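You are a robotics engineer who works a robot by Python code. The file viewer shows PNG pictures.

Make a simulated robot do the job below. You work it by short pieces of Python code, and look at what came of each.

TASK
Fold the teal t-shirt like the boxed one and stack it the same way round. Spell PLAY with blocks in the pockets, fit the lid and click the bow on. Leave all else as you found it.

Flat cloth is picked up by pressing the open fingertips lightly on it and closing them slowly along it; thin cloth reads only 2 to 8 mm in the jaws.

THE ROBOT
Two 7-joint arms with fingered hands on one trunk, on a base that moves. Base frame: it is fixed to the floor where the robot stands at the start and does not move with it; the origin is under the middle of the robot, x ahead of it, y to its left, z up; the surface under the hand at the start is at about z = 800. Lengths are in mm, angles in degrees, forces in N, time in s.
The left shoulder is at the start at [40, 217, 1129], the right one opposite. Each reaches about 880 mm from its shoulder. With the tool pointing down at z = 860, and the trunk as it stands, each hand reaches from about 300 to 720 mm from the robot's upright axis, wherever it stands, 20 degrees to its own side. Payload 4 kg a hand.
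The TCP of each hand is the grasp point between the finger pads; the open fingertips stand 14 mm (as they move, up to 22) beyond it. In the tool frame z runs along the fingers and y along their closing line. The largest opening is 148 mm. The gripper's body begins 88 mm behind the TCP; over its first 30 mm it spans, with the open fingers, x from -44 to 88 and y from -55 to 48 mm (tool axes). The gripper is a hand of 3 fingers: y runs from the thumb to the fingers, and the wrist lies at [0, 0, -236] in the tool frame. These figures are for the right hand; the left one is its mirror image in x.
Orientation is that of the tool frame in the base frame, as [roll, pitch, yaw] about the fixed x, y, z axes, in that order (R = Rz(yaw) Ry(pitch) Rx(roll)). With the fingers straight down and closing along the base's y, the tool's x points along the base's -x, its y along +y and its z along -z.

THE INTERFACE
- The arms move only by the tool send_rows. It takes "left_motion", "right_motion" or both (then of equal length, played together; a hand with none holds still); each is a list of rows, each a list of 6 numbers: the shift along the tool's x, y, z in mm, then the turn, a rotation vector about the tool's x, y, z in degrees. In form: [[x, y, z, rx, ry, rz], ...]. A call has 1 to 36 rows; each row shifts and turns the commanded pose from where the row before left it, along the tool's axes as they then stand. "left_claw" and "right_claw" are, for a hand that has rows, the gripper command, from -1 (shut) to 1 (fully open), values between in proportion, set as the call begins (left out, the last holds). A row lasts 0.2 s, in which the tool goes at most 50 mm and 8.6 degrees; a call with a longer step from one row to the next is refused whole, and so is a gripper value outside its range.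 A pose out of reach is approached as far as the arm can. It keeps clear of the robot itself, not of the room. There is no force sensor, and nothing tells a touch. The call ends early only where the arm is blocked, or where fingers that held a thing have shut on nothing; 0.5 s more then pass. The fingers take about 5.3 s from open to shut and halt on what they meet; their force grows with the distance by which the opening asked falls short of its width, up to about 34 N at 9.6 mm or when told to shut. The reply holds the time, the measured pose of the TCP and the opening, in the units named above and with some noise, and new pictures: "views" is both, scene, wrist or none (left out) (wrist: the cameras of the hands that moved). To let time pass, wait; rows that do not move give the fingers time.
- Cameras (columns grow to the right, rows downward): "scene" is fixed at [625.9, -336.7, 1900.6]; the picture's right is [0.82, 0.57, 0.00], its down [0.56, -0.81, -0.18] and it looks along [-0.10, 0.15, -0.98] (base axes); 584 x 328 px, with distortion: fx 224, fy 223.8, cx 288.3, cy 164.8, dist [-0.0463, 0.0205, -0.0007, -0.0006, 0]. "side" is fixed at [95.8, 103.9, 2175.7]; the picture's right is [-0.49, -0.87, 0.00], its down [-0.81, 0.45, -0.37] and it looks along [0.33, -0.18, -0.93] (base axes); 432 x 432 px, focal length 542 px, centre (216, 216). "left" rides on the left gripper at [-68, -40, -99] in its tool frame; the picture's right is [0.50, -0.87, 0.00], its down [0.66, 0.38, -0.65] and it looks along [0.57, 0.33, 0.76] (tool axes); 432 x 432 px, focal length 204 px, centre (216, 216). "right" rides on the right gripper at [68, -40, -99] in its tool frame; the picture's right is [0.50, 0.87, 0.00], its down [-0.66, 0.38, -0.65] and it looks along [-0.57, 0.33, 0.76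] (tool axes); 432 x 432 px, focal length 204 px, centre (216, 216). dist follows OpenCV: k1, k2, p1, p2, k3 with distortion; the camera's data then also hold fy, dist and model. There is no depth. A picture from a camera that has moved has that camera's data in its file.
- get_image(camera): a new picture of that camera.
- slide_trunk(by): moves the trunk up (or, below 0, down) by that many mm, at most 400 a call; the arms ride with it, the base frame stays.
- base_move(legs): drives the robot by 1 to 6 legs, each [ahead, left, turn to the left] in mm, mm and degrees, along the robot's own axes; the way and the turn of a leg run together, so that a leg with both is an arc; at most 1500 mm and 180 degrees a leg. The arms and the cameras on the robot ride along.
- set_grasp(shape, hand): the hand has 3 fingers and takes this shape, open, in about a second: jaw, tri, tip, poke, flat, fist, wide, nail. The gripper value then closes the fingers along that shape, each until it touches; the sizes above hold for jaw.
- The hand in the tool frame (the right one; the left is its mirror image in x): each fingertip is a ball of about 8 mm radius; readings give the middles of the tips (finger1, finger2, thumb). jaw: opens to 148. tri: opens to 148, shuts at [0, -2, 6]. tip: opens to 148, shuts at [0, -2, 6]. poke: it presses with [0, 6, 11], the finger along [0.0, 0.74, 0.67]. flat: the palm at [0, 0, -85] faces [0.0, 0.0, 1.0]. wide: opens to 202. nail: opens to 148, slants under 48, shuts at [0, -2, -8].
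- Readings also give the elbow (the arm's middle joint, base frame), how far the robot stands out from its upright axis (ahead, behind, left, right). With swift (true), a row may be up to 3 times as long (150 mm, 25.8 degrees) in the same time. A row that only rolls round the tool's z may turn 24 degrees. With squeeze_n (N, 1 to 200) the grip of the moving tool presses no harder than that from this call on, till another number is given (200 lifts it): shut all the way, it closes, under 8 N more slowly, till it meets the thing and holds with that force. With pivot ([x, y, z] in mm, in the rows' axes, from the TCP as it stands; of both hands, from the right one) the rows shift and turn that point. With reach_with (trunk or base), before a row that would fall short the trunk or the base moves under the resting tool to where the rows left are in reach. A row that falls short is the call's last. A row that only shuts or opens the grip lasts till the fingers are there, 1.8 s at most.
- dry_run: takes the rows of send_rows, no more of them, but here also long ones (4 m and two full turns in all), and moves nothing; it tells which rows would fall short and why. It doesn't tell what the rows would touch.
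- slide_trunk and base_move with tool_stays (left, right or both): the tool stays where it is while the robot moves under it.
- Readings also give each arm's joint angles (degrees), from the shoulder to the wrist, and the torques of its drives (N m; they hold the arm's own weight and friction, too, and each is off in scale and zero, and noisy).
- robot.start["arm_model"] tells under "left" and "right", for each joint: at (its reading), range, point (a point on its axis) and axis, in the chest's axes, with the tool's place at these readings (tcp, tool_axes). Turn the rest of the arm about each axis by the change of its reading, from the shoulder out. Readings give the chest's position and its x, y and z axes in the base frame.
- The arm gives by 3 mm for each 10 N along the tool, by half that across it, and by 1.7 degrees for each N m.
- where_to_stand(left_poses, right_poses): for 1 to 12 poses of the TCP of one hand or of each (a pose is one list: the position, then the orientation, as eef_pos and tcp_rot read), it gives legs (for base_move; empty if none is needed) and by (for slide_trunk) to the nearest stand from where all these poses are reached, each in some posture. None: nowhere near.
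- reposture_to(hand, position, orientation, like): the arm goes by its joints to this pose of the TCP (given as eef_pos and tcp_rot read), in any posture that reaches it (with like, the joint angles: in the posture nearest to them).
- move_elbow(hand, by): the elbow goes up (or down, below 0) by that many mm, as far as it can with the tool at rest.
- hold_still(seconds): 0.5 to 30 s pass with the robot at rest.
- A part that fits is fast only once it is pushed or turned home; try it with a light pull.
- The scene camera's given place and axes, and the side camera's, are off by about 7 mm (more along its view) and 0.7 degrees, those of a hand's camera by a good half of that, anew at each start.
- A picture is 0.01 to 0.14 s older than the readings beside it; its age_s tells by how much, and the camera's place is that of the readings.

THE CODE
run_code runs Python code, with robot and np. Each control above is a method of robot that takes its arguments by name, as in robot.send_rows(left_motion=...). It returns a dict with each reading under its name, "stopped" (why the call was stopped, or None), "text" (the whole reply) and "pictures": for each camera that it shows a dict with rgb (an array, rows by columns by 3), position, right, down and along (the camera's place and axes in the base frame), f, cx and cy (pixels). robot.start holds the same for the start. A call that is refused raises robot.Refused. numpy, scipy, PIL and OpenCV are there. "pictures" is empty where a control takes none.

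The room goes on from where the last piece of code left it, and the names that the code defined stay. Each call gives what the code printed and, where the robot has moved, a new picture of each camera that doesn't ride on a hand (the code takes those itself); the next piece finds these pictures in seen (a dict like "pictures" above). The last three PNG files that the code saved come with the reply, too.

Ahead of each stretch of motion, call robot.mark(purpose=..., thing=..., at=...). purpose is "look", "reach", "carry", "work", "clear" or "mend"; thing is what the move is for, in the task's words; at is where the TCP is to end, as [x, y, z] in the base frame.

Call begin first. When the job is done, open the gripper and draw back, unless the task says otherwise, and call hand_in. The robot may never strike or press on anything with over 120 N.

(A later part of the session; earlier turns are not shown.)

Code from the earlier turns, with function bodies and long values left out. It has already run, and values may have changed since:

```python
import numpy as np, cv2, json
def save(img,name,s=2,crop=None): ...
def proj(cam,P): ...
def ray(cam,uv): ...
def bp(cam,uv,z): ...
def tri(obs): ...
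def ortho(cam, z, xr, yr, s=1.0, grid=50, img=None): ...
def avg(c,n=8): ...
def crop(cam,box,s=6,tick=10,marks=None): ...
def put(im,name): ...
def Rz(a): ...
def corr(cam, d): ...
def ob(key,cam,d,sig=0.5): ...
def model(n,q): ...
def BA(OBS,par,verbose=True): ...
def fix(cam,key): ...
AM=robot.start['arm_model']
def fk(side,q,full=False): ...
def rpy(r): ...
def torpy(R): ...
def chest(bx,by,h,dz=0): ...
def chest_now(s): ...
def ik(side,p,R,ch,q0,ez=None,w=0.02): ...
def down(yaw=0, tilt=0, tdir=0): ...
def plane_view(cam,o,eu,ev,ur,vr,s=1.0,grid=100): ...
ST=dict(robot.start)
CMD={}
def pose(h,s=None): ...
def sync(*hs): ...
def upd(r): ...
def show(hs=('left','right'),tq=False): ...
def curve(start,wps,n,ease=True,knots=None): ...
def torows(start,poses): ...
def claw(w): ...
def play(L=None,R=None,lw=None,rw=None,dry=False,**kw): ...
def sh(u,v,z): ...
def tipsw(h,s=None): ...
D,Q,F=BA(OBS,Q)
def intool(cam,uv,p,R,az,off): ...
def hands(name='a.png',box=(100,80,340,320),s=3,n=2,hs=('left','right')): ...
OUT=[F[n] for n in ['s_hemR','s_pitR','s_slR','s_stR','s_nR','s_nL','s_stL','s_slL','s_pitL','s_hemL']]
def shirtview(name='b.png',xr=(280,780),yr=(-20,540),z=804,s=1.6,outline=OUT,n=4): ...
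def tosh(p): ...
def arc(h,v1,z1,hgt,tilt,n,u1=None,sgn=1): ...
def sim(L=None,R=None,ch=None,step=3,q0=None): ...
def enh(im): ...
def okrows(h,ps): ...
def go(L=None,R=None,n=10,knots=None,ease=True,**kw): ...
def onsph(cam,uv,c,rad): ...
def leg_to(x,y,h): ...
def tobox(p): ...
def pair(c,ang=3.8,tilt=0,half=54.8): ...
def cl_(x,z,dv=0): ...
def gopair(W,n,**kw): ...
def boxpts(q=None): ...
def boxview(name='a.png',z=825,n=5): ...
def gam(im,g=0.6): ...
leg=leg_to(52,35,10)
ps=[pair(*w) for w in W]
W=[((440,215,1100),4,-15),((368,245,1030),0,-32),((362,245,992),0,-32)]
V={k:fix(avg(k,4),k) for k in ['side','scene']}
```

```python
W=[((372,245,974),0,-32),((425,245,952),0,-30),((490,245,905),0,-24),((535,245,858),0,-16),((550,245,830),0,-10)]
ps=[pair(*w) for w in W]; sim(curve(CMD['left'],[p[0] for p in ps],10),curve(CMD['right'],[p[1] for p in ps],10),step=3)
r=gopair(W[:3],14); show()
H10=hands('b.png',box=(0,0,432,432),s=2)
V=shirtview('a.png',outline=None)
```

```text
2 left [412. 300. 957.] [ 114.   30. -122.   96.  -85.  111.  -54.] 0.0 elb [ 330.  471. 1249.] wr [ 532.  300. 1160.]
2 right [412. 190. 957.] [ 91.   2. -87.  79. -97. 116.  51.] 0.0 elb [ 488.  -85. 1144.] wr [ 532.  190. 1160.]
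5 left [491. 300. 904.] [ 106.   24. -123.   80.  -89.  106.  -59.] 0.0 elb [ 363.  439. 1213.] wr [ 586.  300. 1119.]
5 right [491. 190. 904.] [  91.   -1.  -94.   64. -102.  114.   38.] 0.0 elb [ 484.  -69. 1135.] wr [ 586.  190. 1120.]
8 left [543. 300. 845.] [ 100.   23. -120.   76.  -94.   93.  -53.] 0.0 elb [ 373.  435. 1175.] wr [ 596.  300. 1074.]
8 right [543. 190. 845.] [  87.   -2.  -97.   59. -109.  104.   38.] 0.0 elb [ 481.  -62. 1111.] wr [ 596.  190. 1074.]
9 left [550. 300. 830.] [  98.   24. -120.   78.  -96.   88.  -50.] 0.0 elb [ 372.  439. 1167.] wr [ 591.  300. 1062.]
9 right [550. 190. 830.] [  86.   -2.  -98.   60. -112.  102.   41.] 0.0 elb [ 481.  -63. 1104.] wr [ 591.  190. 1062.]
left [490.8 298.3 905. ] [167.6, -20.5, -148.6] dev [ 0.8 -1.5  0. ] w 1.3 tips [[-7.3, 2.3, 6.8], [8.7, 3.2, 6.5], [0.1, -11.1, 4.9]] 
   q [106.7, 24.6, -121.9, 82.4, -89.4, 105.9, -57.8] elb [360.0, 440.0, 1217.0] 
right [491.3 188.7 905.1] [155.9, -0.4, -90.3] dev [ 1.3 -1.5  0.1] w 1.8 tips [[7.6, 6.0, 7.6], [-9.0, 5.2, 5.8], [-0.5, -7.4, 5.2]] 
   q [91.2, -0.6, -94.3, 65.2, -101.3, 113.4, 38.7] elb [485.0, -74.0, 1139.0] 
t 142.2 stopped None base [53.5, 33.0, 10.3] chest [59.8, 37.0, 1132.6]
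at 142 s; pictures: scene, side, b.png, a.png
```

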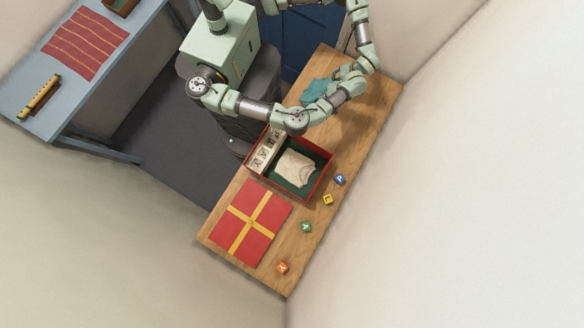

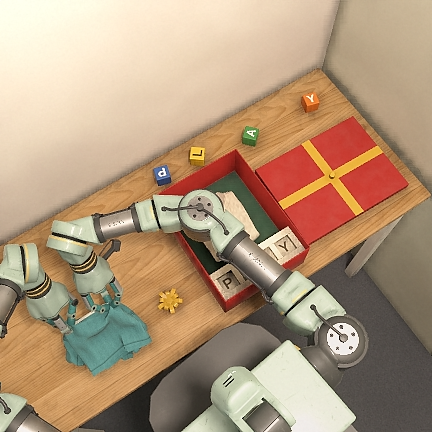

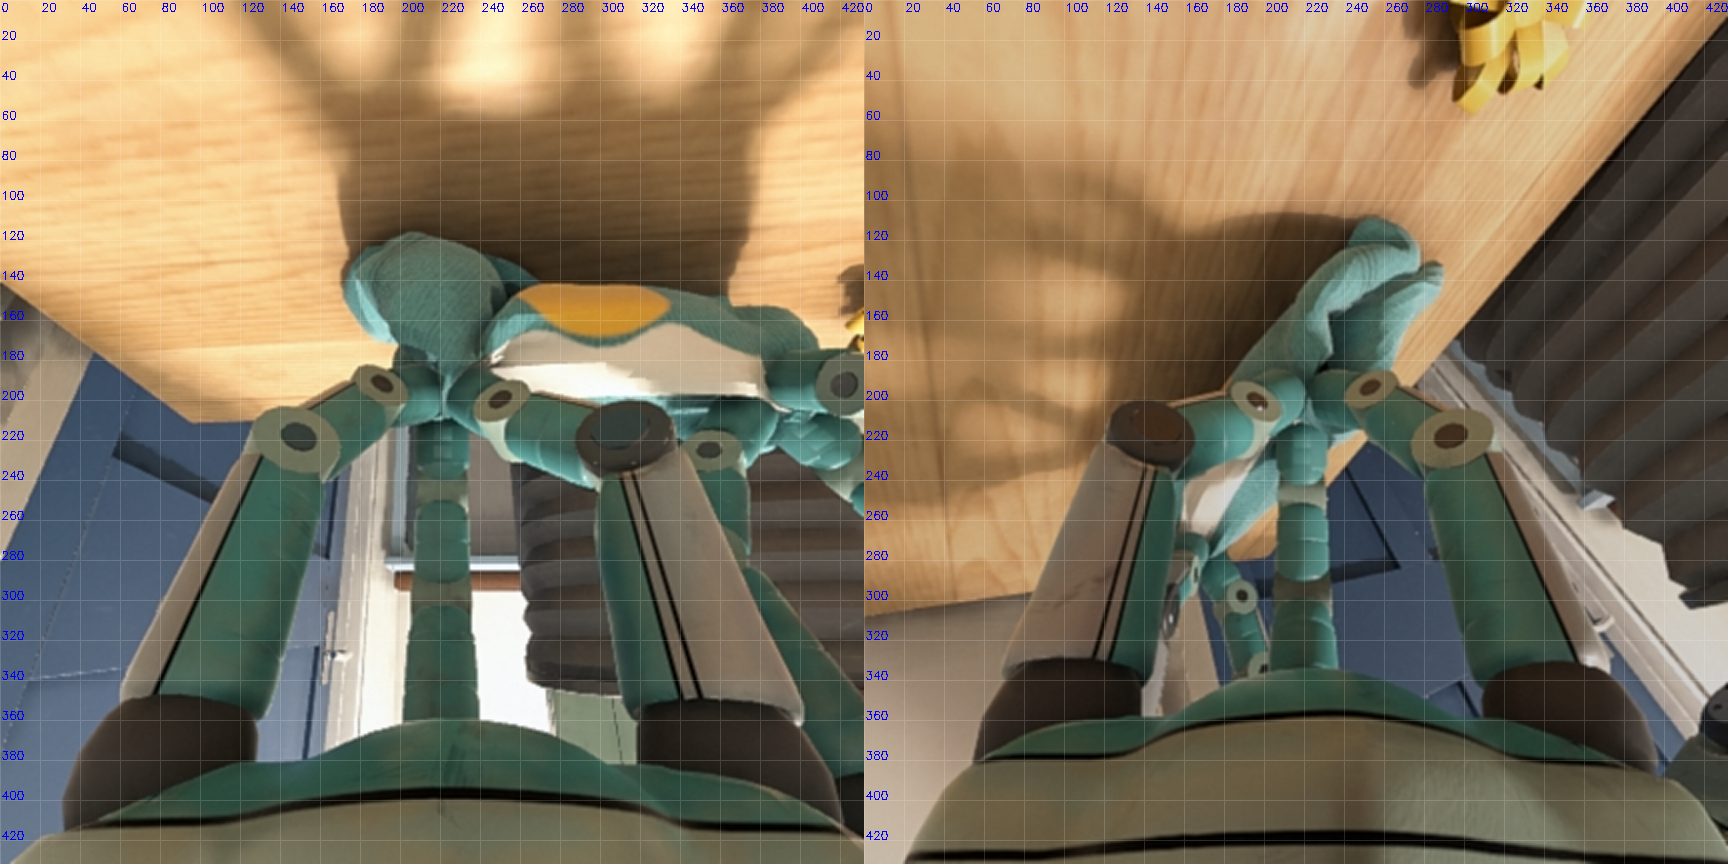

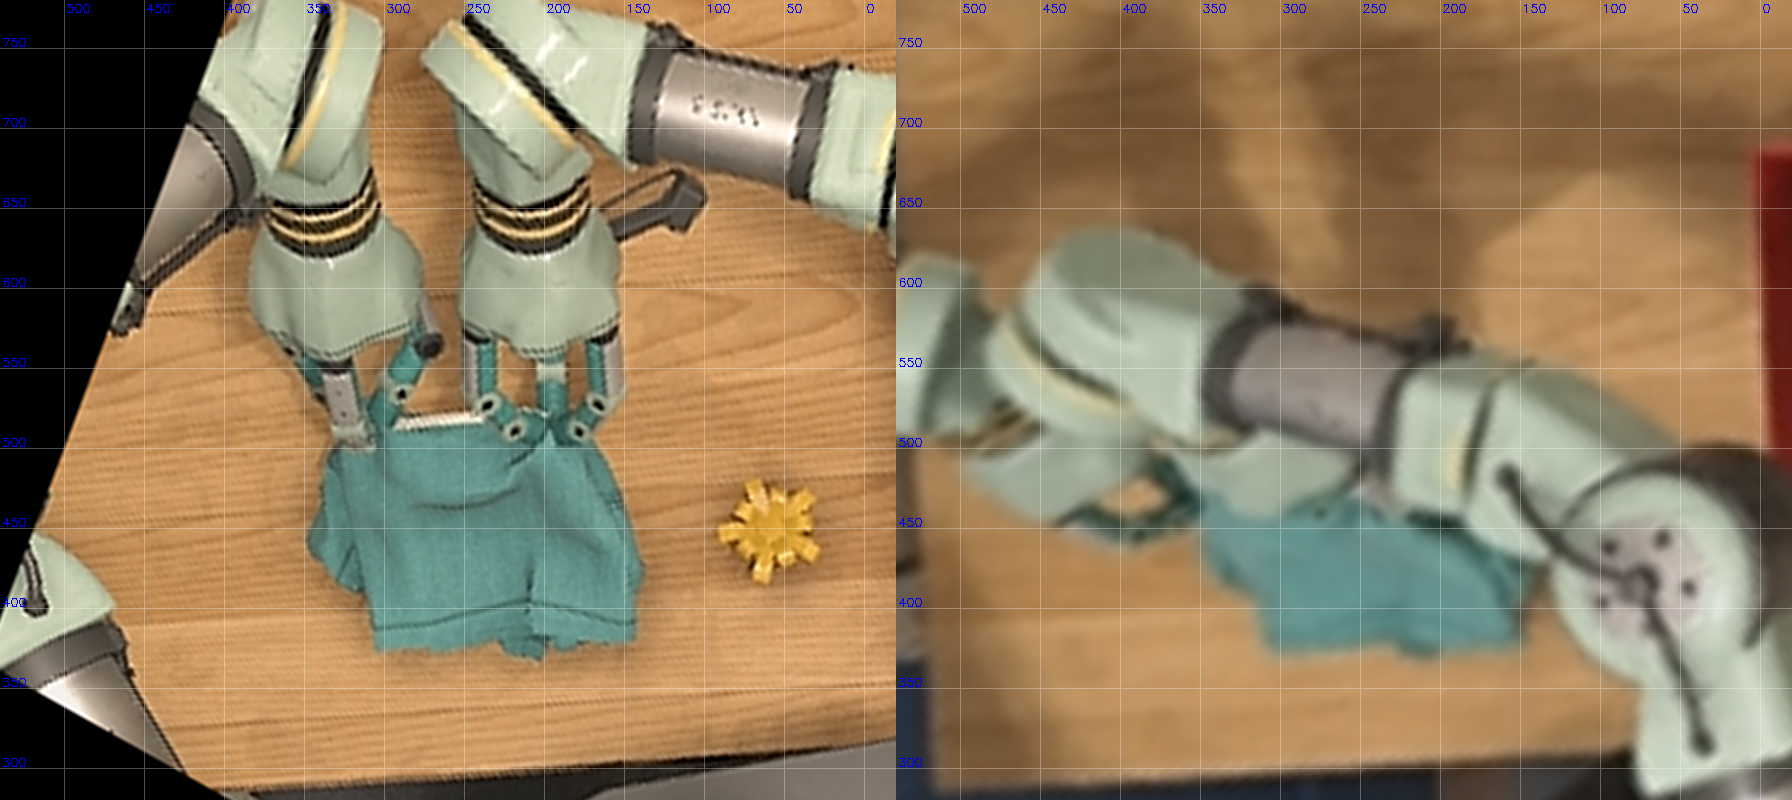

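```python
r=gopair([((532,245,860),0,-16),((548,245,832),0,-10)],8); show()
robot.mark(purpose='clear',thing='teal t-shirt, half fold',at=[555.,245.,900.])
r=gopair([((550,245,833),0,-10)],5,lw=26,rw=26,squeeze_n=200,ease=False)
r=gopair([((558,245,860),0,-8,58),((550,245,915),0,-6,75)],8); show()
H10=hands('b.png',box=(0,0,432,432),s=2,n=4)
V=shirtview('a.png',outline=None,xr=(300,620),yr=(90,410),s=2.7,z=815)
```

```text
left [548.8 298.2 832.5] [174.8, -8.8, -150.4] dev [ 0.8 -1.6  0.5] w 1.3 tips [[-7.3, 2.3, 6.8], [8.7, 3.2, 6.5], [0.1, -11.1, 4.9]] 
   q [99.6, 24.1, -120.4, 79.7, -94.9, 87.9, -48.7] elb [370.0, 438.0, 1175.0] 
right [548.6 189.1 832.5] [170.2, -0.1, -90.6] dev [ 0.6 -1.1  0.5] w 1.8 tips [[7.6, 6.0, 7.6], [-9.0, 5.2, 5.8], [-0.5, -7.4, 5.2]] 
   q [87.2, -1.3, -98.4, 63.4, -110.8, 101.0, 43.0] elb [483.0, -70.0, 1110.0] 
t 144.6 stopped None base [53.5, 33.0, 10.3] chest [59.6, 37.0, 1131.5]
left [550.5 318.7 915.7] [176.7, -5.2, -150.6] dev [ 0.5 -1.3  0.7] w 26.2 tips [[-19.2, 10.6, 5.9], [17.6, 10.7, 6.1], [0.0, -21.2, 6.0]] 
   q [109.2, 28.6, -119.5, 84.8, -94.7, 92.3, -50.5] elb [343.0, 461.0, 1228.0] 
right [551.1 168.4 915.3] [173.9, -0.1, -90.6] dev [ 1.1 -1.6  0.3] w 25.3 tips [[18.3, 9.7, 5.8], [-17.6, 11.0, 6.0], [-0.2, -22.5, 5.4]] 
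   q [96.3, 3.5, -96.6, 73.2, -109.6, 105.2, 46.1] elb [489.0, -100.0, 1169.0] 
t 148.5 stopped None base [53.5, 33.0, 10.3] chest [59.5, 36.9, 1131.4]
at 149 s; pictures: scene, side, b.png, a.png
```

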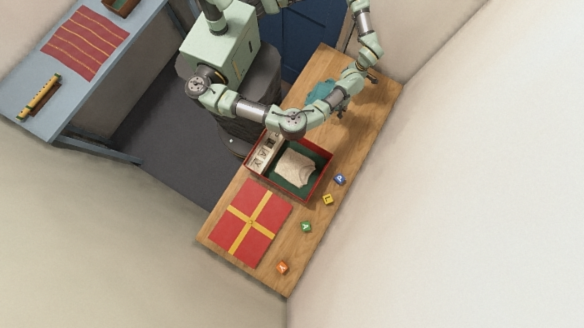

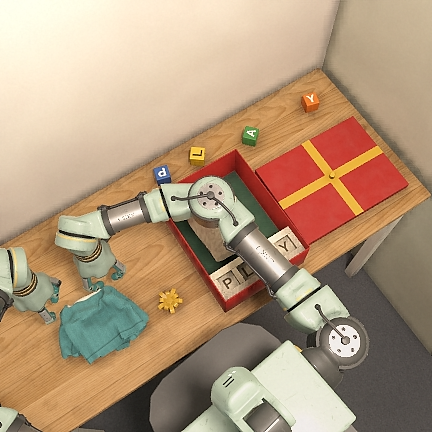

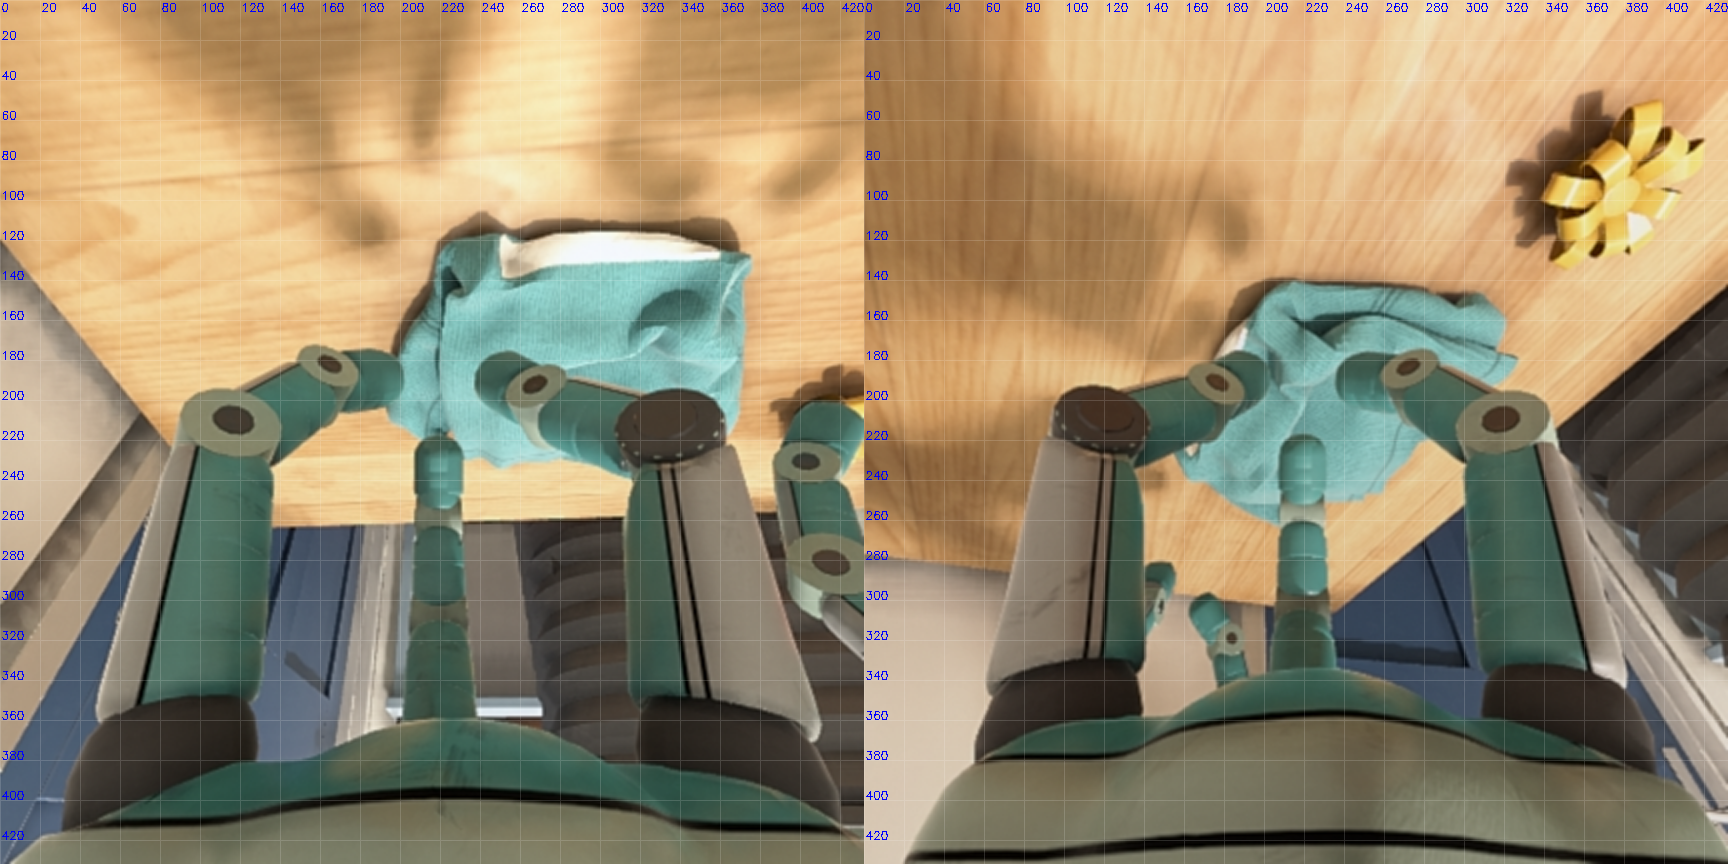

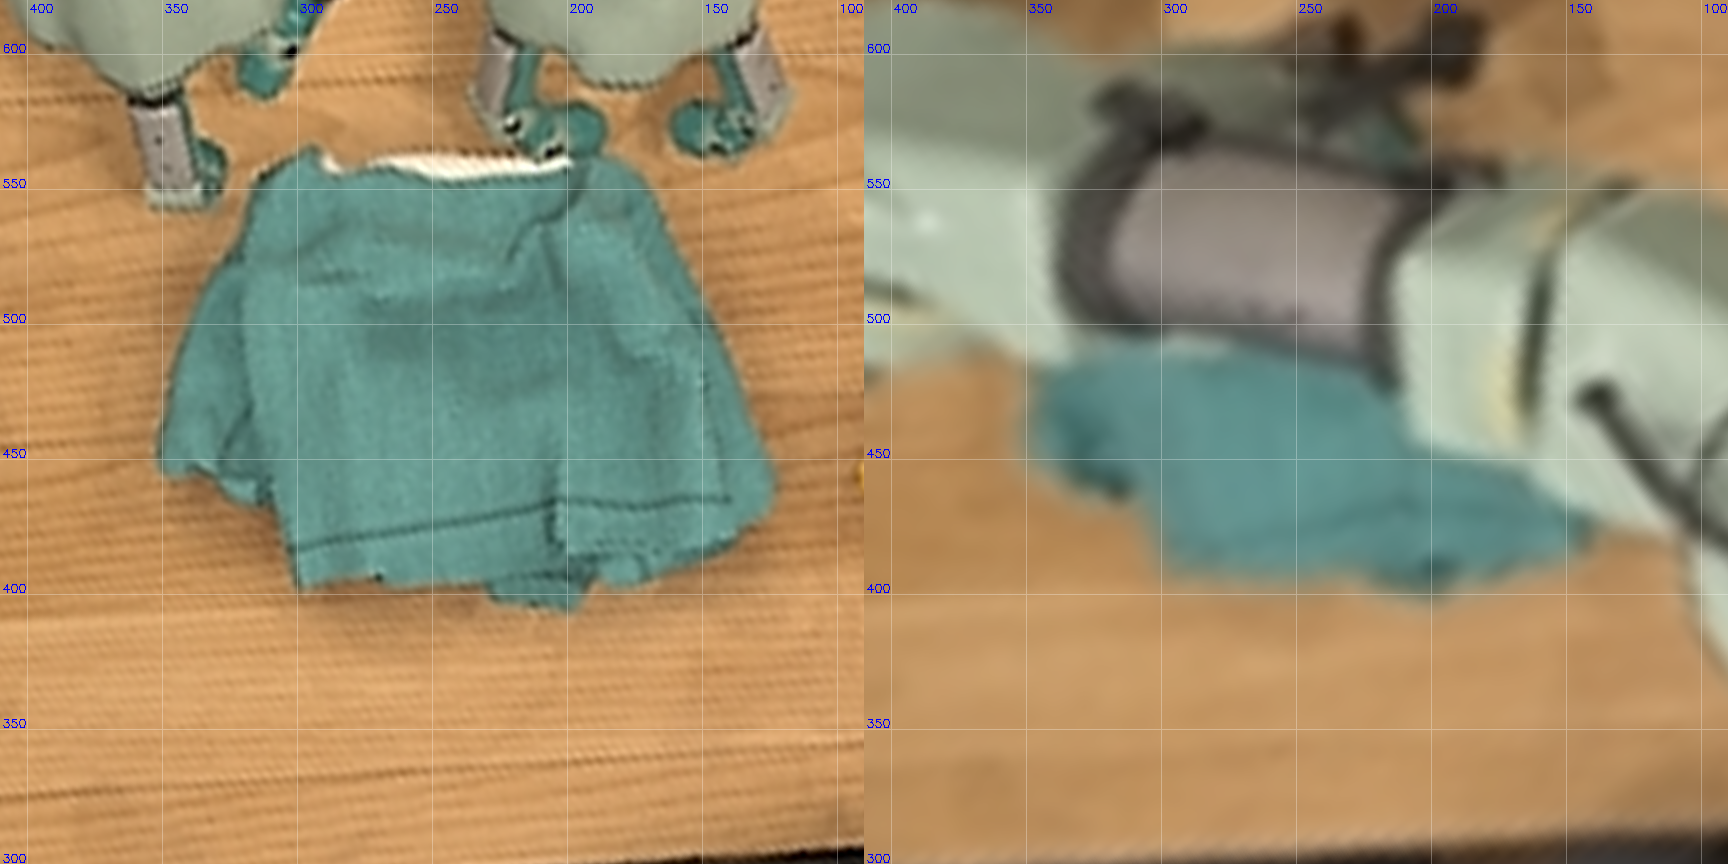

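```python
L=[((480,320,910),down(90)),((405,305,880),down(150))]; R=[((480,155,905),down(60)),((420,150,880),down(30))]
sim(curve(CMD['left'],L,12),curve(CMD['right'],R,12),step=6); r=go(L,R,n=18,dry=True)
```

```text
5 left [481. 320. 910.] [ 110.   40. -116.  109. -105.   88.   27.] 0.0 elb [ 298.  519. 1219.] wr [ 481.  320. 1146.]
5 right [480. 155. 905.] [  93.    8.  -92.   97. -121.  106.   96.] 0.0 elb [ 495. -124. 1151.] wr [ 480.  155. 1141.]
11 left [405. 305. 880.] [ 103.   46. -110.  126. -116.   91.  101.] 0.0 elb [ 278.  545. 1181.] wr [ 405.  305. 1116.]
11 right [420. 150. 880.] [  86.    7.  -89.  109. -130.  112.  135.] 0.0 elb [ 494. -119. 1109.] wr [ 420.  150. 1116.]
DRY every row is in reach
left fingertips at the last pose, as now bent (base frame): [[383.0, 303.0, 874.0], [415.0, 285.0, 874.0], [416.0, 322.0, 874.0]]
right fingertips at the last pose, as now bent (base frame): [[400.0, 149.0, 874.0], [431.0, 168.0, 874.0], [432.0, 130.0, 874.0]]
at 149 s; pictures: scene, side
```

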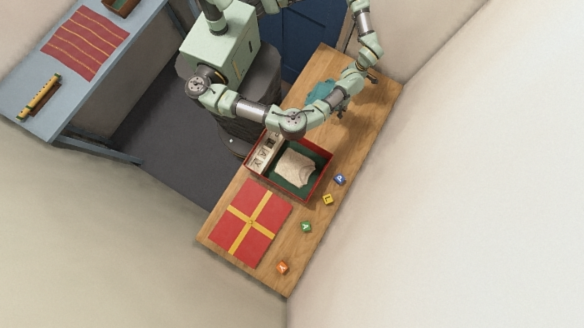

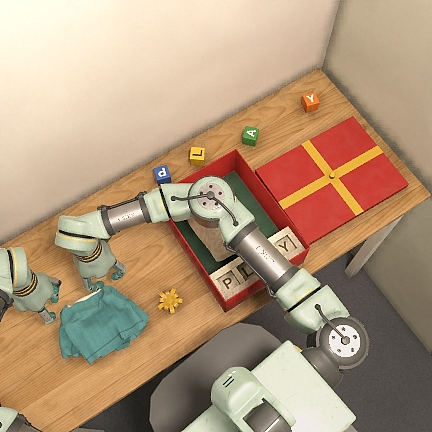

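```python
def wallclear(p,rad=62):
    x,y,z=p
    yw=527+0.0594*(x-400); yd=587+0.0594*x
    dl=(yw-y) if x>=365 else min(yd-y,np.hypot(365-x,max(0,525-y)))
    dr=y-(-715+0.0594*(x-360)); db=(800+0.0594*(550-y))-x
    return min(dl,dr,db)-rad
def segdist(a,b,c,d):
    s=np.linspace(0,1,9)[:,None]; A=a+s*(b-a); B=c+s*(d-c)
    return np.linalg.norm(A[:,None]-B[None],axis=2).min()
def check(L=None,R=None,ch=None,q0=None,verbose=True):
    ch=ch or chest_now(ST); q={h:np.array(ST[h+'_joint angles'],float) for h in('left','right')}
    if q0: q.update(q0)
    n=len(L or R); wc=1e9; aa=1e9; emax=0; ez=1e9; lim=1e9; pts={}; tcp={}
    for h in q:
        a,b,pp,_=fk(h,q[h]); pts[h]=(ch[1]@pp.T).T+ch[0]; tcp[h]=ch[1]@a+ch[0]
    for i in list(range(1,n-1,2))+[n-1]:
        for h,ps in(('left',L),('right',R)):
            if ps is None: continue
            q[h],e,pts[h]=ik(h,ps[i][0],ps[i][1],ch,q[h]); emax=max(emax,e); tcp[h]=np.array(ps[i][0])
            wc=min(wc,wallclear(pts[h][3]),wallclear(pts[h][5],50)); ez=min(ez,pts[h][3][2])
            lo,hi=np.array(AM[h]['range']).T; lim=min(lim,np.minimum(q[h]-lo,hi-q[h]).min())
        seg={h:[(pts[h][1],pts[h][3]),(pts[h][3],pts[h][5]),(pts[h][5],tcp[h])] for h in q}
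        aa=min(aa,min(segdist(*s1,*s2) for s1 in seg['left'] for s2 in seg['right']))
    if verbose: print('check: wall %.0f arm-arm %.0f err %.1f elbow z %.0f joint margin %.0f'%(wc,aa,emax,ez,lim),{h:(np.round(q[h]).astype(int).tolist(),np.round(pts[h][3]).astype(int).tolist()) for h in q})
    return dict(wall=wc,aa=aa,err=emax,ez=ez,q=q,lim=lim)
def go(L=None,R=None,n=10,knots=None,ease=True,force=False,**kw):
    while True:
        a=curve(CMD['left'],L,n,ease,knots) if L else None; b=curve(CMD['right'],R,n,ease,knots) if R else None
        if okrows('left',a) and okrows('right',b): break
        n+=1
    assert n<=36,n
    c=check(a,b,verbose=kw.get('dry',False))
    if not kw.get('dry') and not force and (c['wall']<10 or c['aa']<98 or c['err']>3 or c['ez']<1010):
        check(a,b); raise Exception('not moved: clearance')
    return play(a,b,**kw)
ch=chest_now(ST)
for ez in [1230,1280,1310]:
    q,e,pts=ik('left',*CMD['left'],ch,np.array(ST['left_joint angles']),ez); print(ez,np.round(q),np.round(pts[3]))
    check(curve(CMD['left'],L+[((405,300,816),down(105))],18),curve(CMD['right'],R+[((420,150,816),down(75))],18),q0={'left':q})
```

```text
1230 [ 110.   28. -122.   84.  -92.   90.  -51.] [ 346.  459. 1230.]
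check: wall -6 arm-arm 151 err 0.0 elbow z 1092 joint margin 18 {'left': ([101, 42, -122, 125, -119, 77, 65], [299, 529, 1171]), 'right': ([84, 7, -99, 107, -129, 99, 96], [492, -117, 1092])}
1280 [ 119.   20. -142.   84.  -70.   75.  -54.] [ 349.  420. 1280.]
check: wall 5 arm-arm 151 err 0.0 elbow z 1092 joint margin 0 {'left': ([117, 29, -147, 125, -105, 49, 76], [326, 471, 1258]), 'right': ([84, 7, -99, 107, -129, 99, 96], [492, -117, 1092])}
1310 [ 121.   18. -147.   84.  -64.   71.  -56.] [ 349.  406. 1293.]
check: wall 5 arm-arm 151 err 0.0 elbow z 1092 joint margin 0 {'left': ([117, 29, -147, 125, -105, 49, 76], [326, 471, 1258]), 'right': ([84, 7, -99, 107, -129, 99, 96], [492, -117, 1092])}
at 149 s; pictures: none, as the robot has not moved
```

```python
robot.mark(purpose='mend',thing='teal t-shirt, stand for refolding',at=[520.,228.,915.])
r=upd(robot.base_move(legs=[leg_to(52,20,18)])); sync(); show()
r=upd(robot.move_elbow(hand='left',by=45)); show(('left',))
robot.mark(purpose='mend',thing='teal t-shirt, reach for the hem',at=[400.,235.,860.])
R=[((450,225,900),down(65)),((392,228,868),down(30))]
r=go(None,R,n=12,dry=True)
```

```text
left [506.3 370.1 914.8] [176.8, -5.3, -142.9] dev [0. 0. 0.] w 26.2 tips [[-19.2, 10.6, 5.9], [17.6, 10.7, 6.1], [0.0, -21.2, 6.0]] 
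   q [109.1, 28.6, -119.5, 84.9, -94.6, 92.2, -50.4] elb [280.9, 484.0, 1228.0] 
right [527.3 222.  914.7] [173.8, -0.2, -82.8] dev [0. 0. 0.] w 25.3 tips [[18.3, 9.7, 5.8], [-17.6, 11.0, 6.0], [-0.2, -22.5, 5.4]] 
   q [96.3, 3.5, -96.7, 73.1, -109.6, 105.3, 46.0] elb [501.0, -52.0, 1169.0] 
t 149.7 stopped None base [53.9, 18.3, 18.1] chest [58.0, 25.3, 1131.4]
left [505.7 370.  915.4] [176.8, -5.2, -142.8] dev [-0.6 -0.1  0.6] w 26.0 tips [[-19.2, 10.6, 5.9], [17.6, 10.7, 6.1], [0.0, -21.2, 6.0]] 
   q [117.8, 22.5, -136.9, 84.9, -76.0, 78.2, -51.6] elb [287.0, 453.0, 1274.0] 
t 150.9 stopped None base [53.9, 18.3, 18.1] chest [57.3, 25.2, 1131.3]
check: wall 243 arm-arm 147 err 0.0 elbow z 1095 joint margin 23 {'left': ([118, 22, -137, 85, -76, 78, -52], [287, 455, 1273]), 'right': ([84, 0, -89, 101, -133, 113, 141], [495, -32, 1095])}
DRY every row is in reach
right fingertips at the last pose, as now bent (base frame): [[371.0, 228.0, 862.0], [401.0, 247.0, 862.0], [402.0, 209.0, 862.0]]
at 151 s; pictures: scene, side
```

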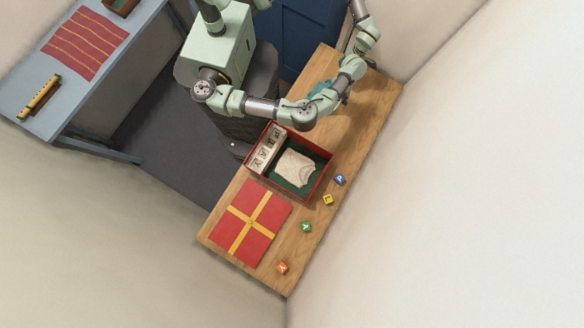

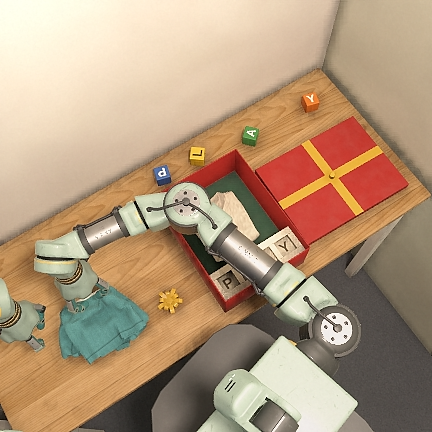

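```python
Vb={k:fix(avg(k,8),k) for k in ['side','scene']}
R=[((440,225,895),down(62)),((378,222,855),down(30))]
r=go(None,R,n=12); show(('right',))
Hr=avg('right',6); cr=fix(Hr,'right')
put(enh(crop(Hr,(40,60,400,330),4,20)),'a.png')
put(enh(crop(Vb['side'],(50,270,160,375),9,10)),'b.png')
```

```text
right [377.4 221.8 855.3] [-179.8, 0.0, -149.8] dev [-0.6 -0.2  0.3] w 25.3 tips [[18.3, 9.7, 5.8], [-17.6, 11.0, 6.0], [-0.2, -22.5, 5.4]] 
   q [84.0, 0.1, -90.8, 104.1, -132.3, 110.8, 145.7] elb [493.0, -32.0, 1093.0] 
t 153.6 stopped None base [53.9, 18.3, 18.1] chest [56.8, 25.4, 1131.3]
at 154 s; pictures: scene, side, a.png, b.png
```

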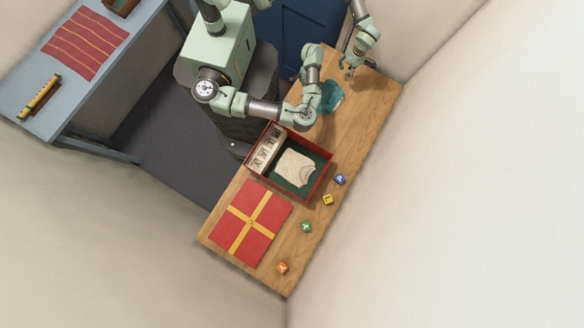

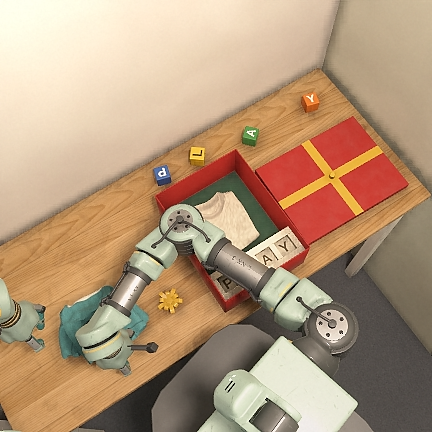

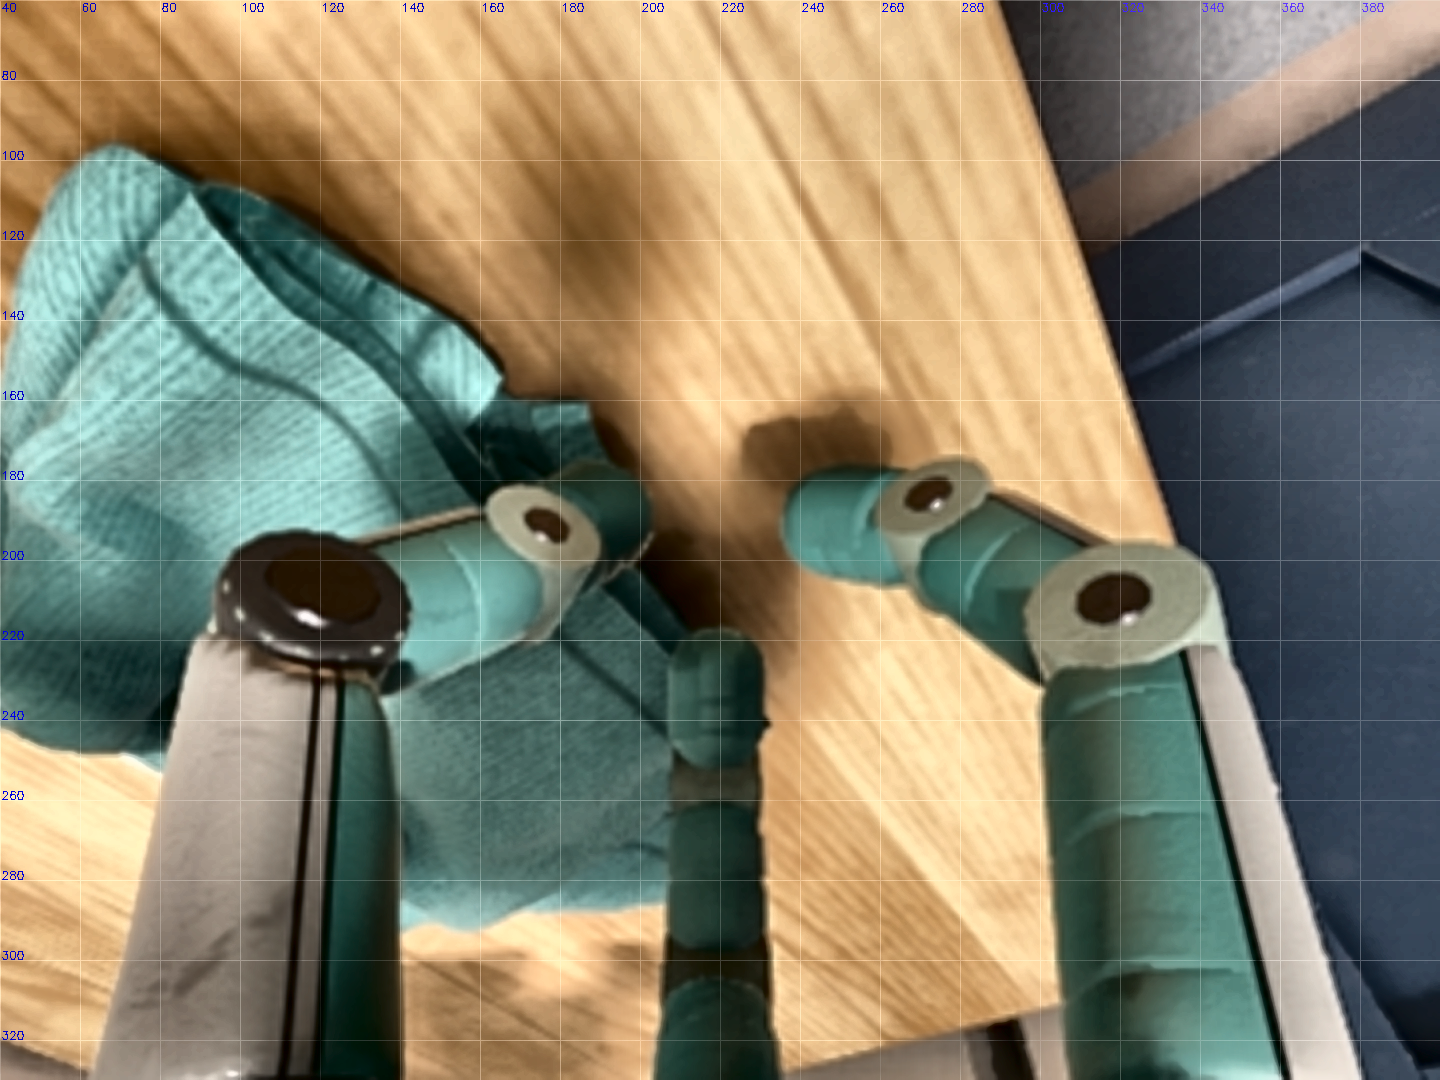

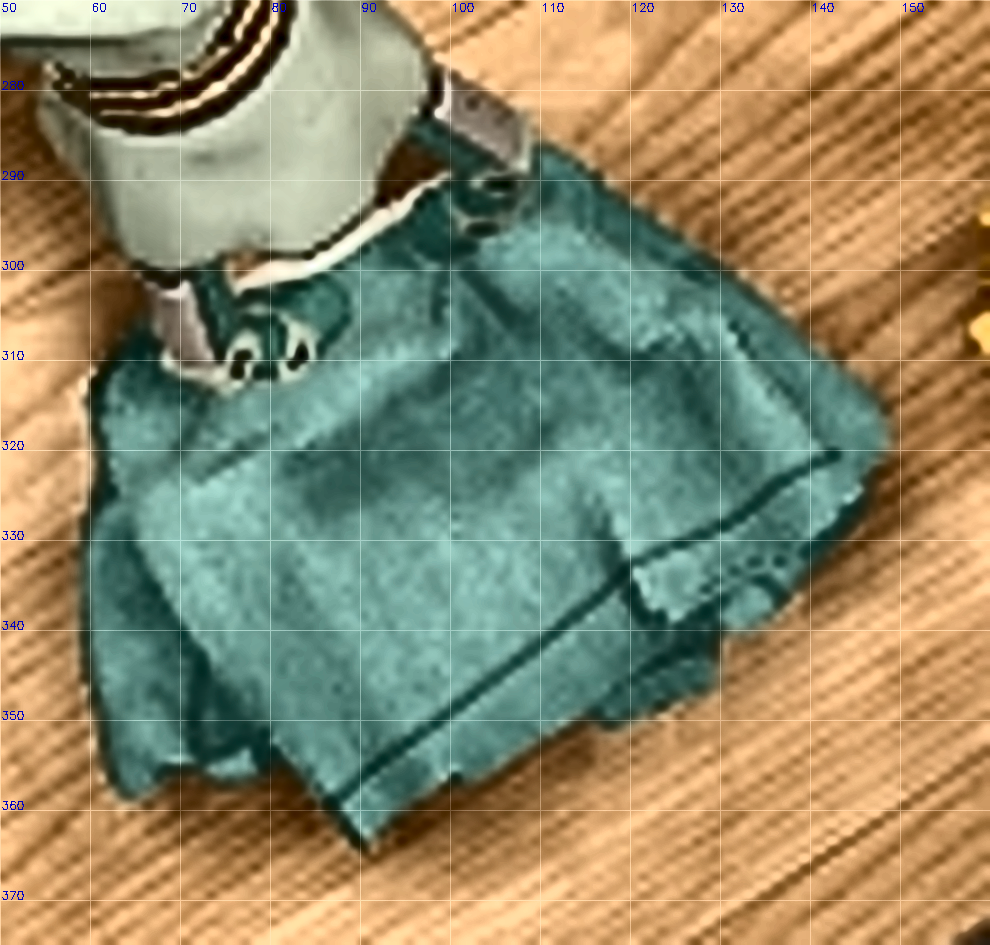

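```python
V=shirtview('a.png',xr=(300,720),yr=(20,460),z=812,s=2.2,outline=None,n=5)
H={k:fix(avg(k,3),k) for k in('left','right')}
put(np.hstack([cv2.resize(gam(H[k]['rgb'],0.8),None,fx=2,fy=2,interpolation=cv2.INTER_CUBIC) for k in H]),'b.png')
put(np.hstack([cv2.resize(V['scene']['rgb'],None,fx=2,fy=2,interpolation=cv2.INTER_CUBIC),cv2.resize(V['side']['rgb'],(656,656),interpolation=cv2.INTER_CUBIC)]),'c.png')
show(tq=True)
print(D.keys())
```

```text
left [505.5 370.3 915.3] [176.9, -5.2, -142.9] dev [-0.8  0.2  0.5] w 26.0 tips [[-19.2, 10.6, 5.9], [17.6, 10.7, 6.1], [0.0, -21.2, 6.0]] 
   q [117.7, 22.6, -136.8, 84.8, -76.1, 78.2, -51.6] elb [287.0, 453.0, 1273.0] [17.7, -2.16, 3.57, -2.69, 0.19, -0.12, -0.23]
right [377.4 221.8 855.3] [-179.8, 0.0, -149.8] dev [-0.6 -0.2  0.3] w 25.3 tips [[18.3, 9.7, 5.8], [-17.6, 11.0, 6.0], [-0.2, -22.5, 5.4]] 
   q [84.0, 0.1, -90.8, 104.1, -132.3, 110.8, 145.7] elb [493.0, -32.0, 1093.0] [14.87, -1.6, 7.15, 1.66, 0.08, 0.08, 0.08]
t 153.6 stopped None base [53.9, 18.3, 18.1] chest [56.8, 25.4, 1131.3]
dict_keys(['side', 'scene', 'left', 'right'])
at 154 s; pictures: a.png, b.png, c.png
```

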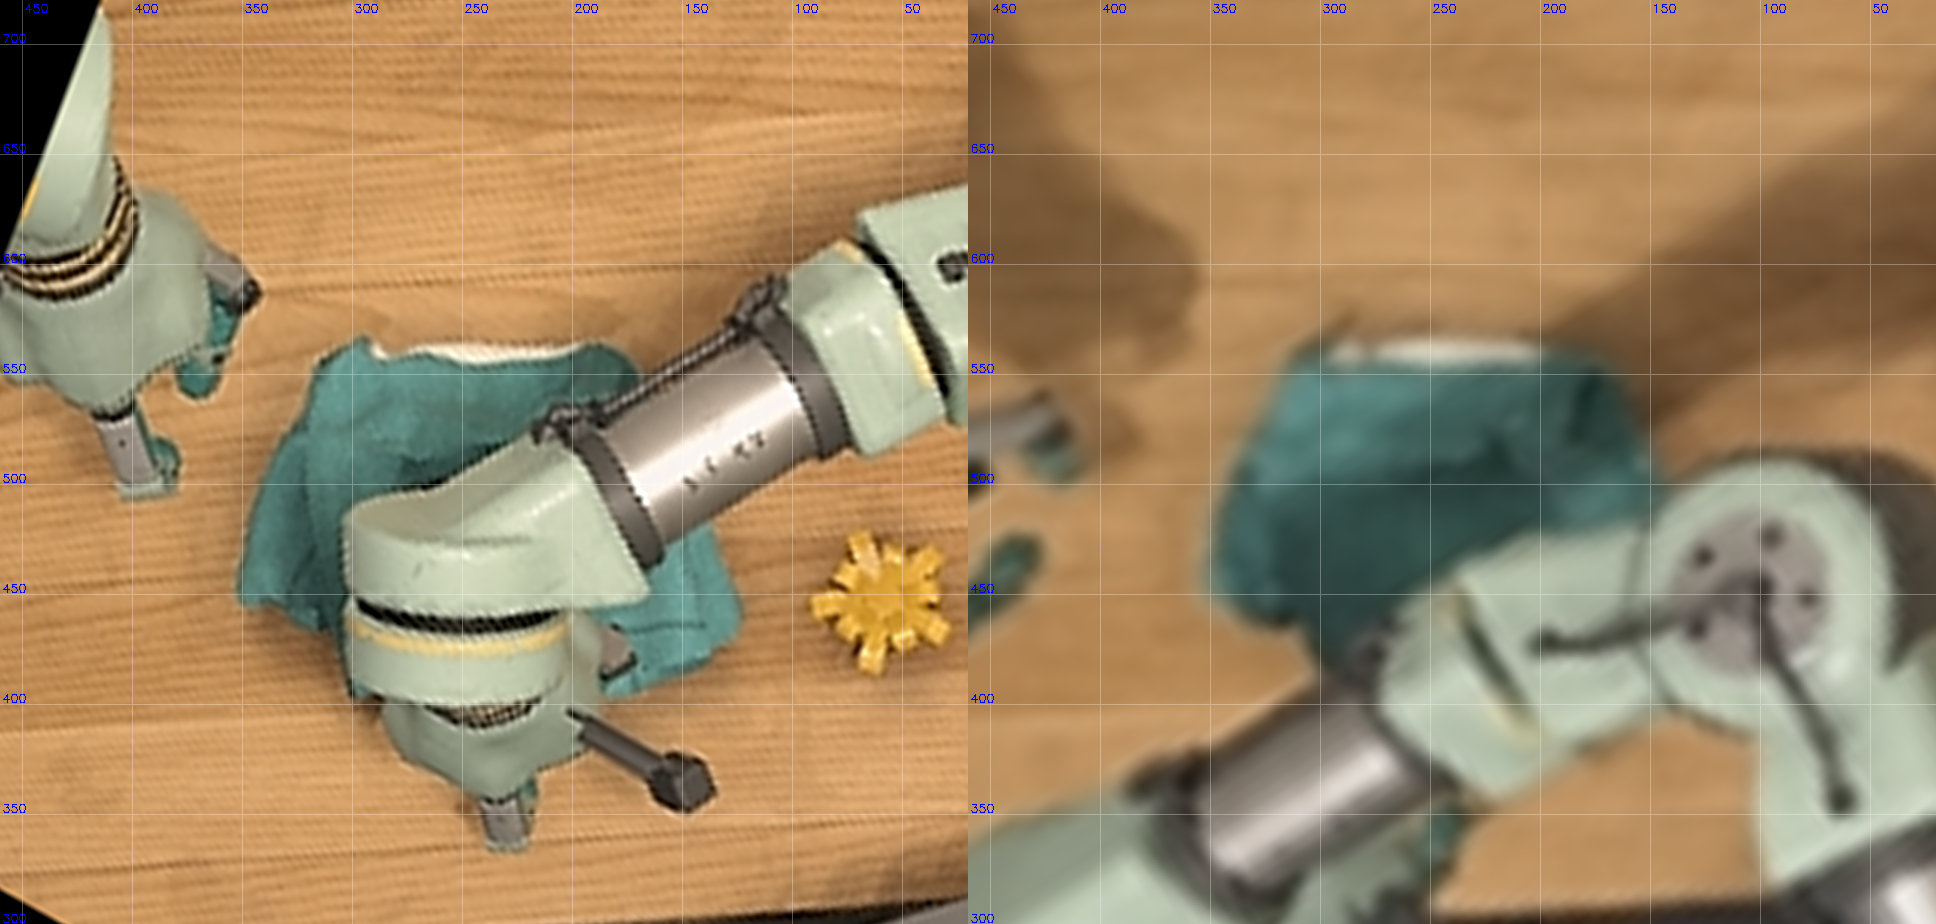

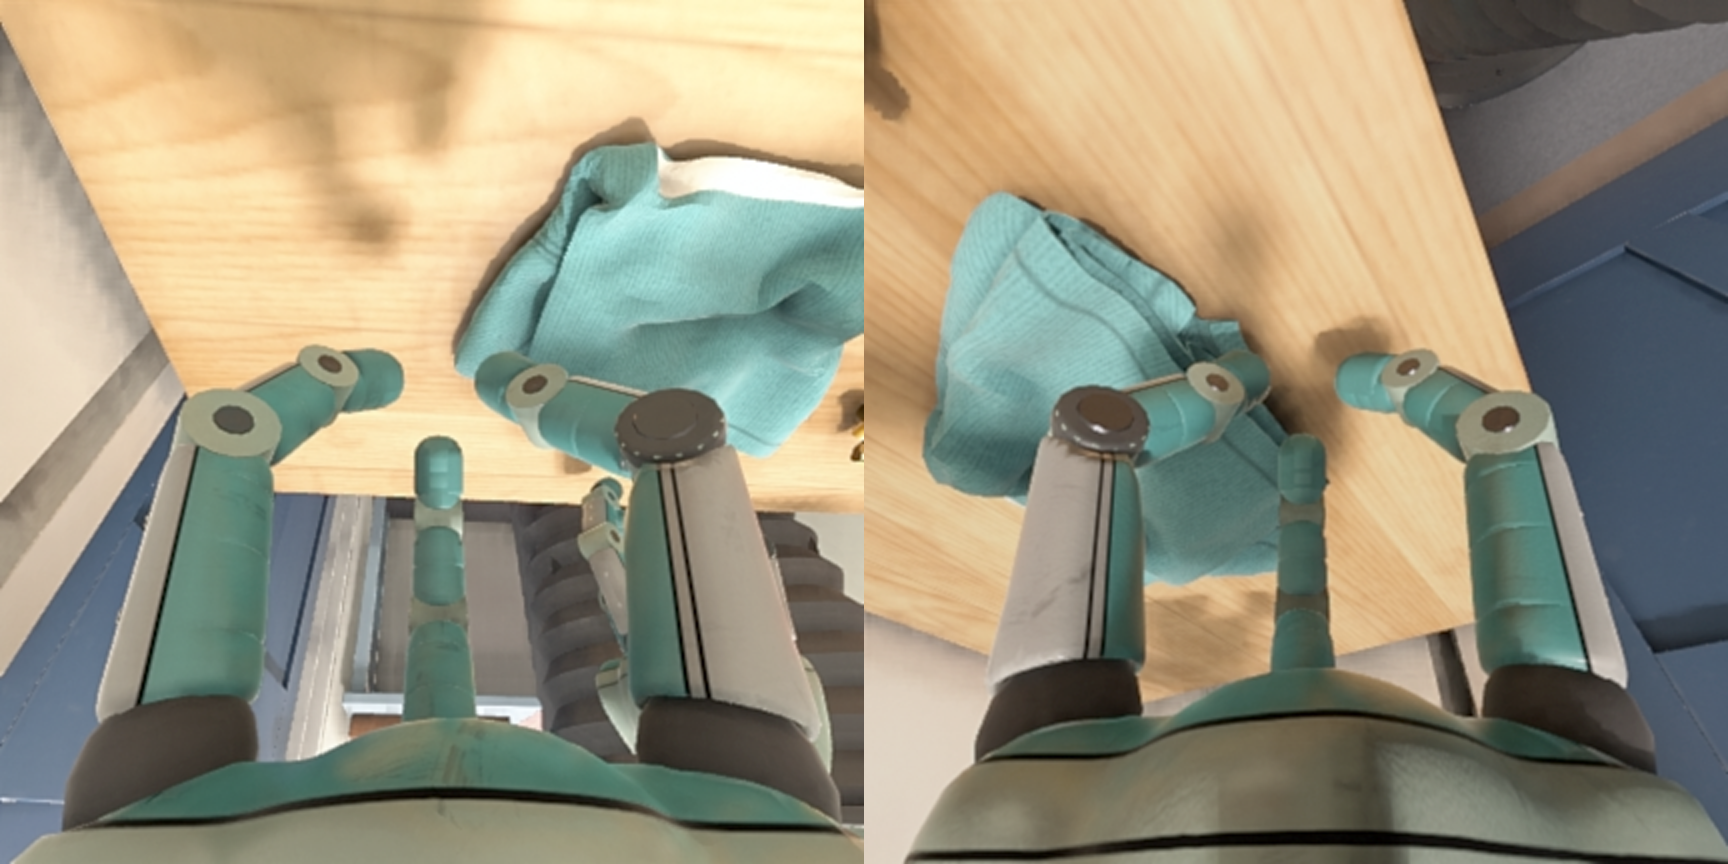

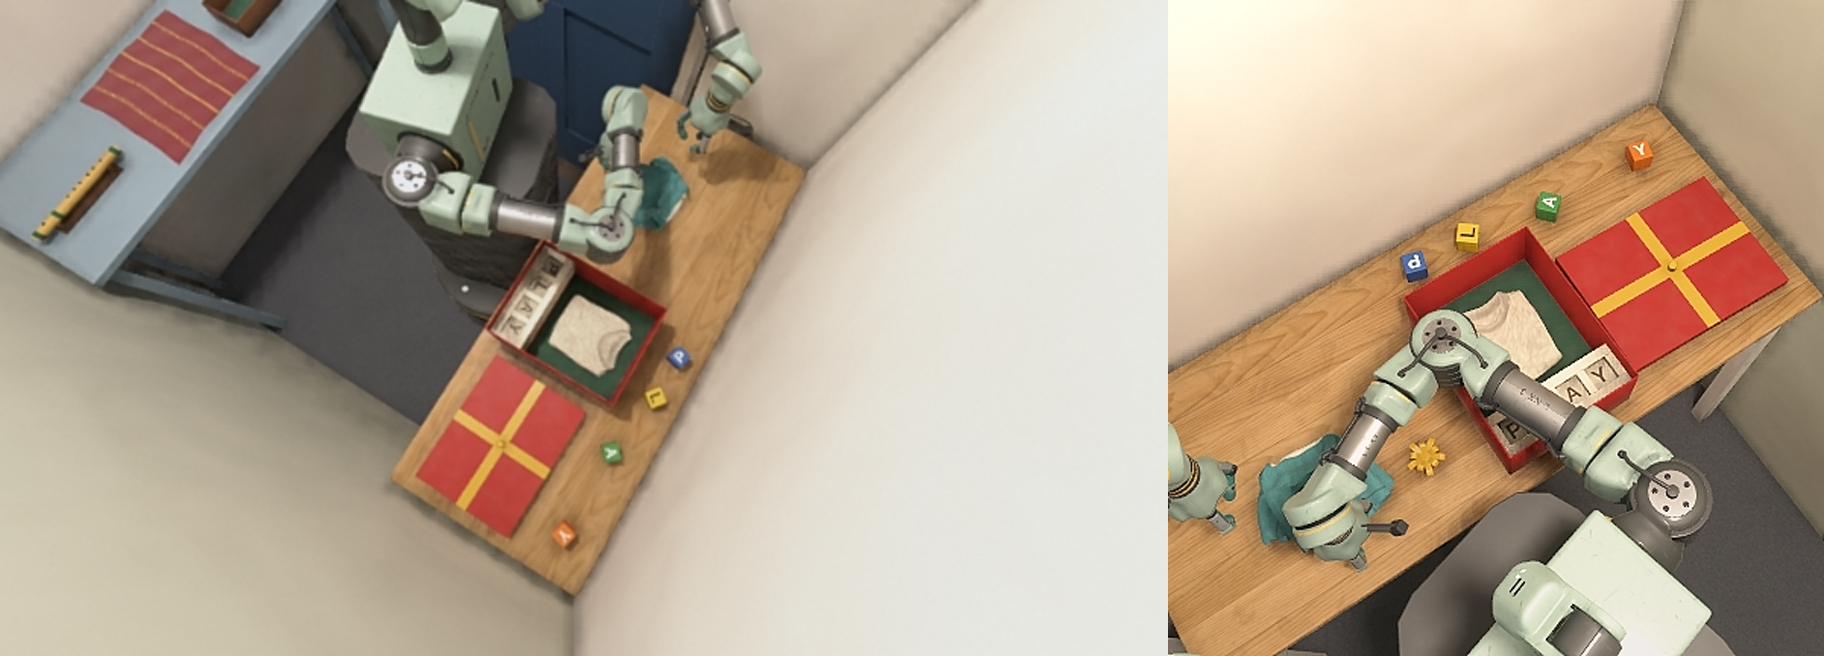

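```python
Hr=fix(avg('right',10),'right')
put(enh(crop(Hr,(20,85,240,305),5,10)),'a.png')
put(enh(ortho(Hr,812,(350,600),(100,380),4,grid=25)),'b.png')
Hl=fix(avg('left',8),'left')
put(enh(ortho(Hl,815,(350,600),(100,380),4,grid=25)),'c.png')
print(OUT)
print({k:np.round(v) for k,v in F.items()})
```

```text
[array([358.05917021, 111.79254136, 802.7985414 ]), array([562.24547649, 121.0527833 , 802.90471214]), array([548.52994952,  85.61197098, 803.45896405]), array([624.52931251,  45.09828096, 803.60885027]), array([706.57156834, 222.85477915, 802.93309273]), array([701.77433134, 312.01011155, 803.80941106]), array([599.5828335 , 481.81920086, 803.05096307]), array([527.55488687, 426.72911195, 805.22939049]), array([546.4394795 , 391.31031819, 803.42859914]), array([341.63134572, 377.54005251, 804.9243297 ])]
{'c_nL': array([ 650., -111.,  816.]), 'c_nR': array([ 655., -196.,  814.]), 'c_nl': array([476., -96., 818.]), 'c_nr': array([ 487., -233.,  818.]), 'c_sL': array([630., -84., 811.]), 'c_sR': array([ 638., -234.,  810.]), 'knob': array([ 535., -493.,  837.]), 's_hemL': array([342., 378., 805.]), 's_hemR': array([358., 112., 803.]), 's_nL': array([702., 312., 804.]), 's_nR': array([707., 223., 803.]), 's_pitL': array([546., 391., 803.]), 's_pitR': array([562., 121., 803.]), 's_slL': array([528., 427., 805.]), 's_slR': array([549.,  86., 803.]), 's_stL': array([600., 482., 803.]), 's_stR': array([625.,  45., 804.]), 't_fl': array([798., 550., 801.]), 't_fr': array([ 873., -679.,  801.]), 't_nr': array([ 360., -713.,  801.])}
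at 154 s; pictures: a.png, b.png, c.png
```

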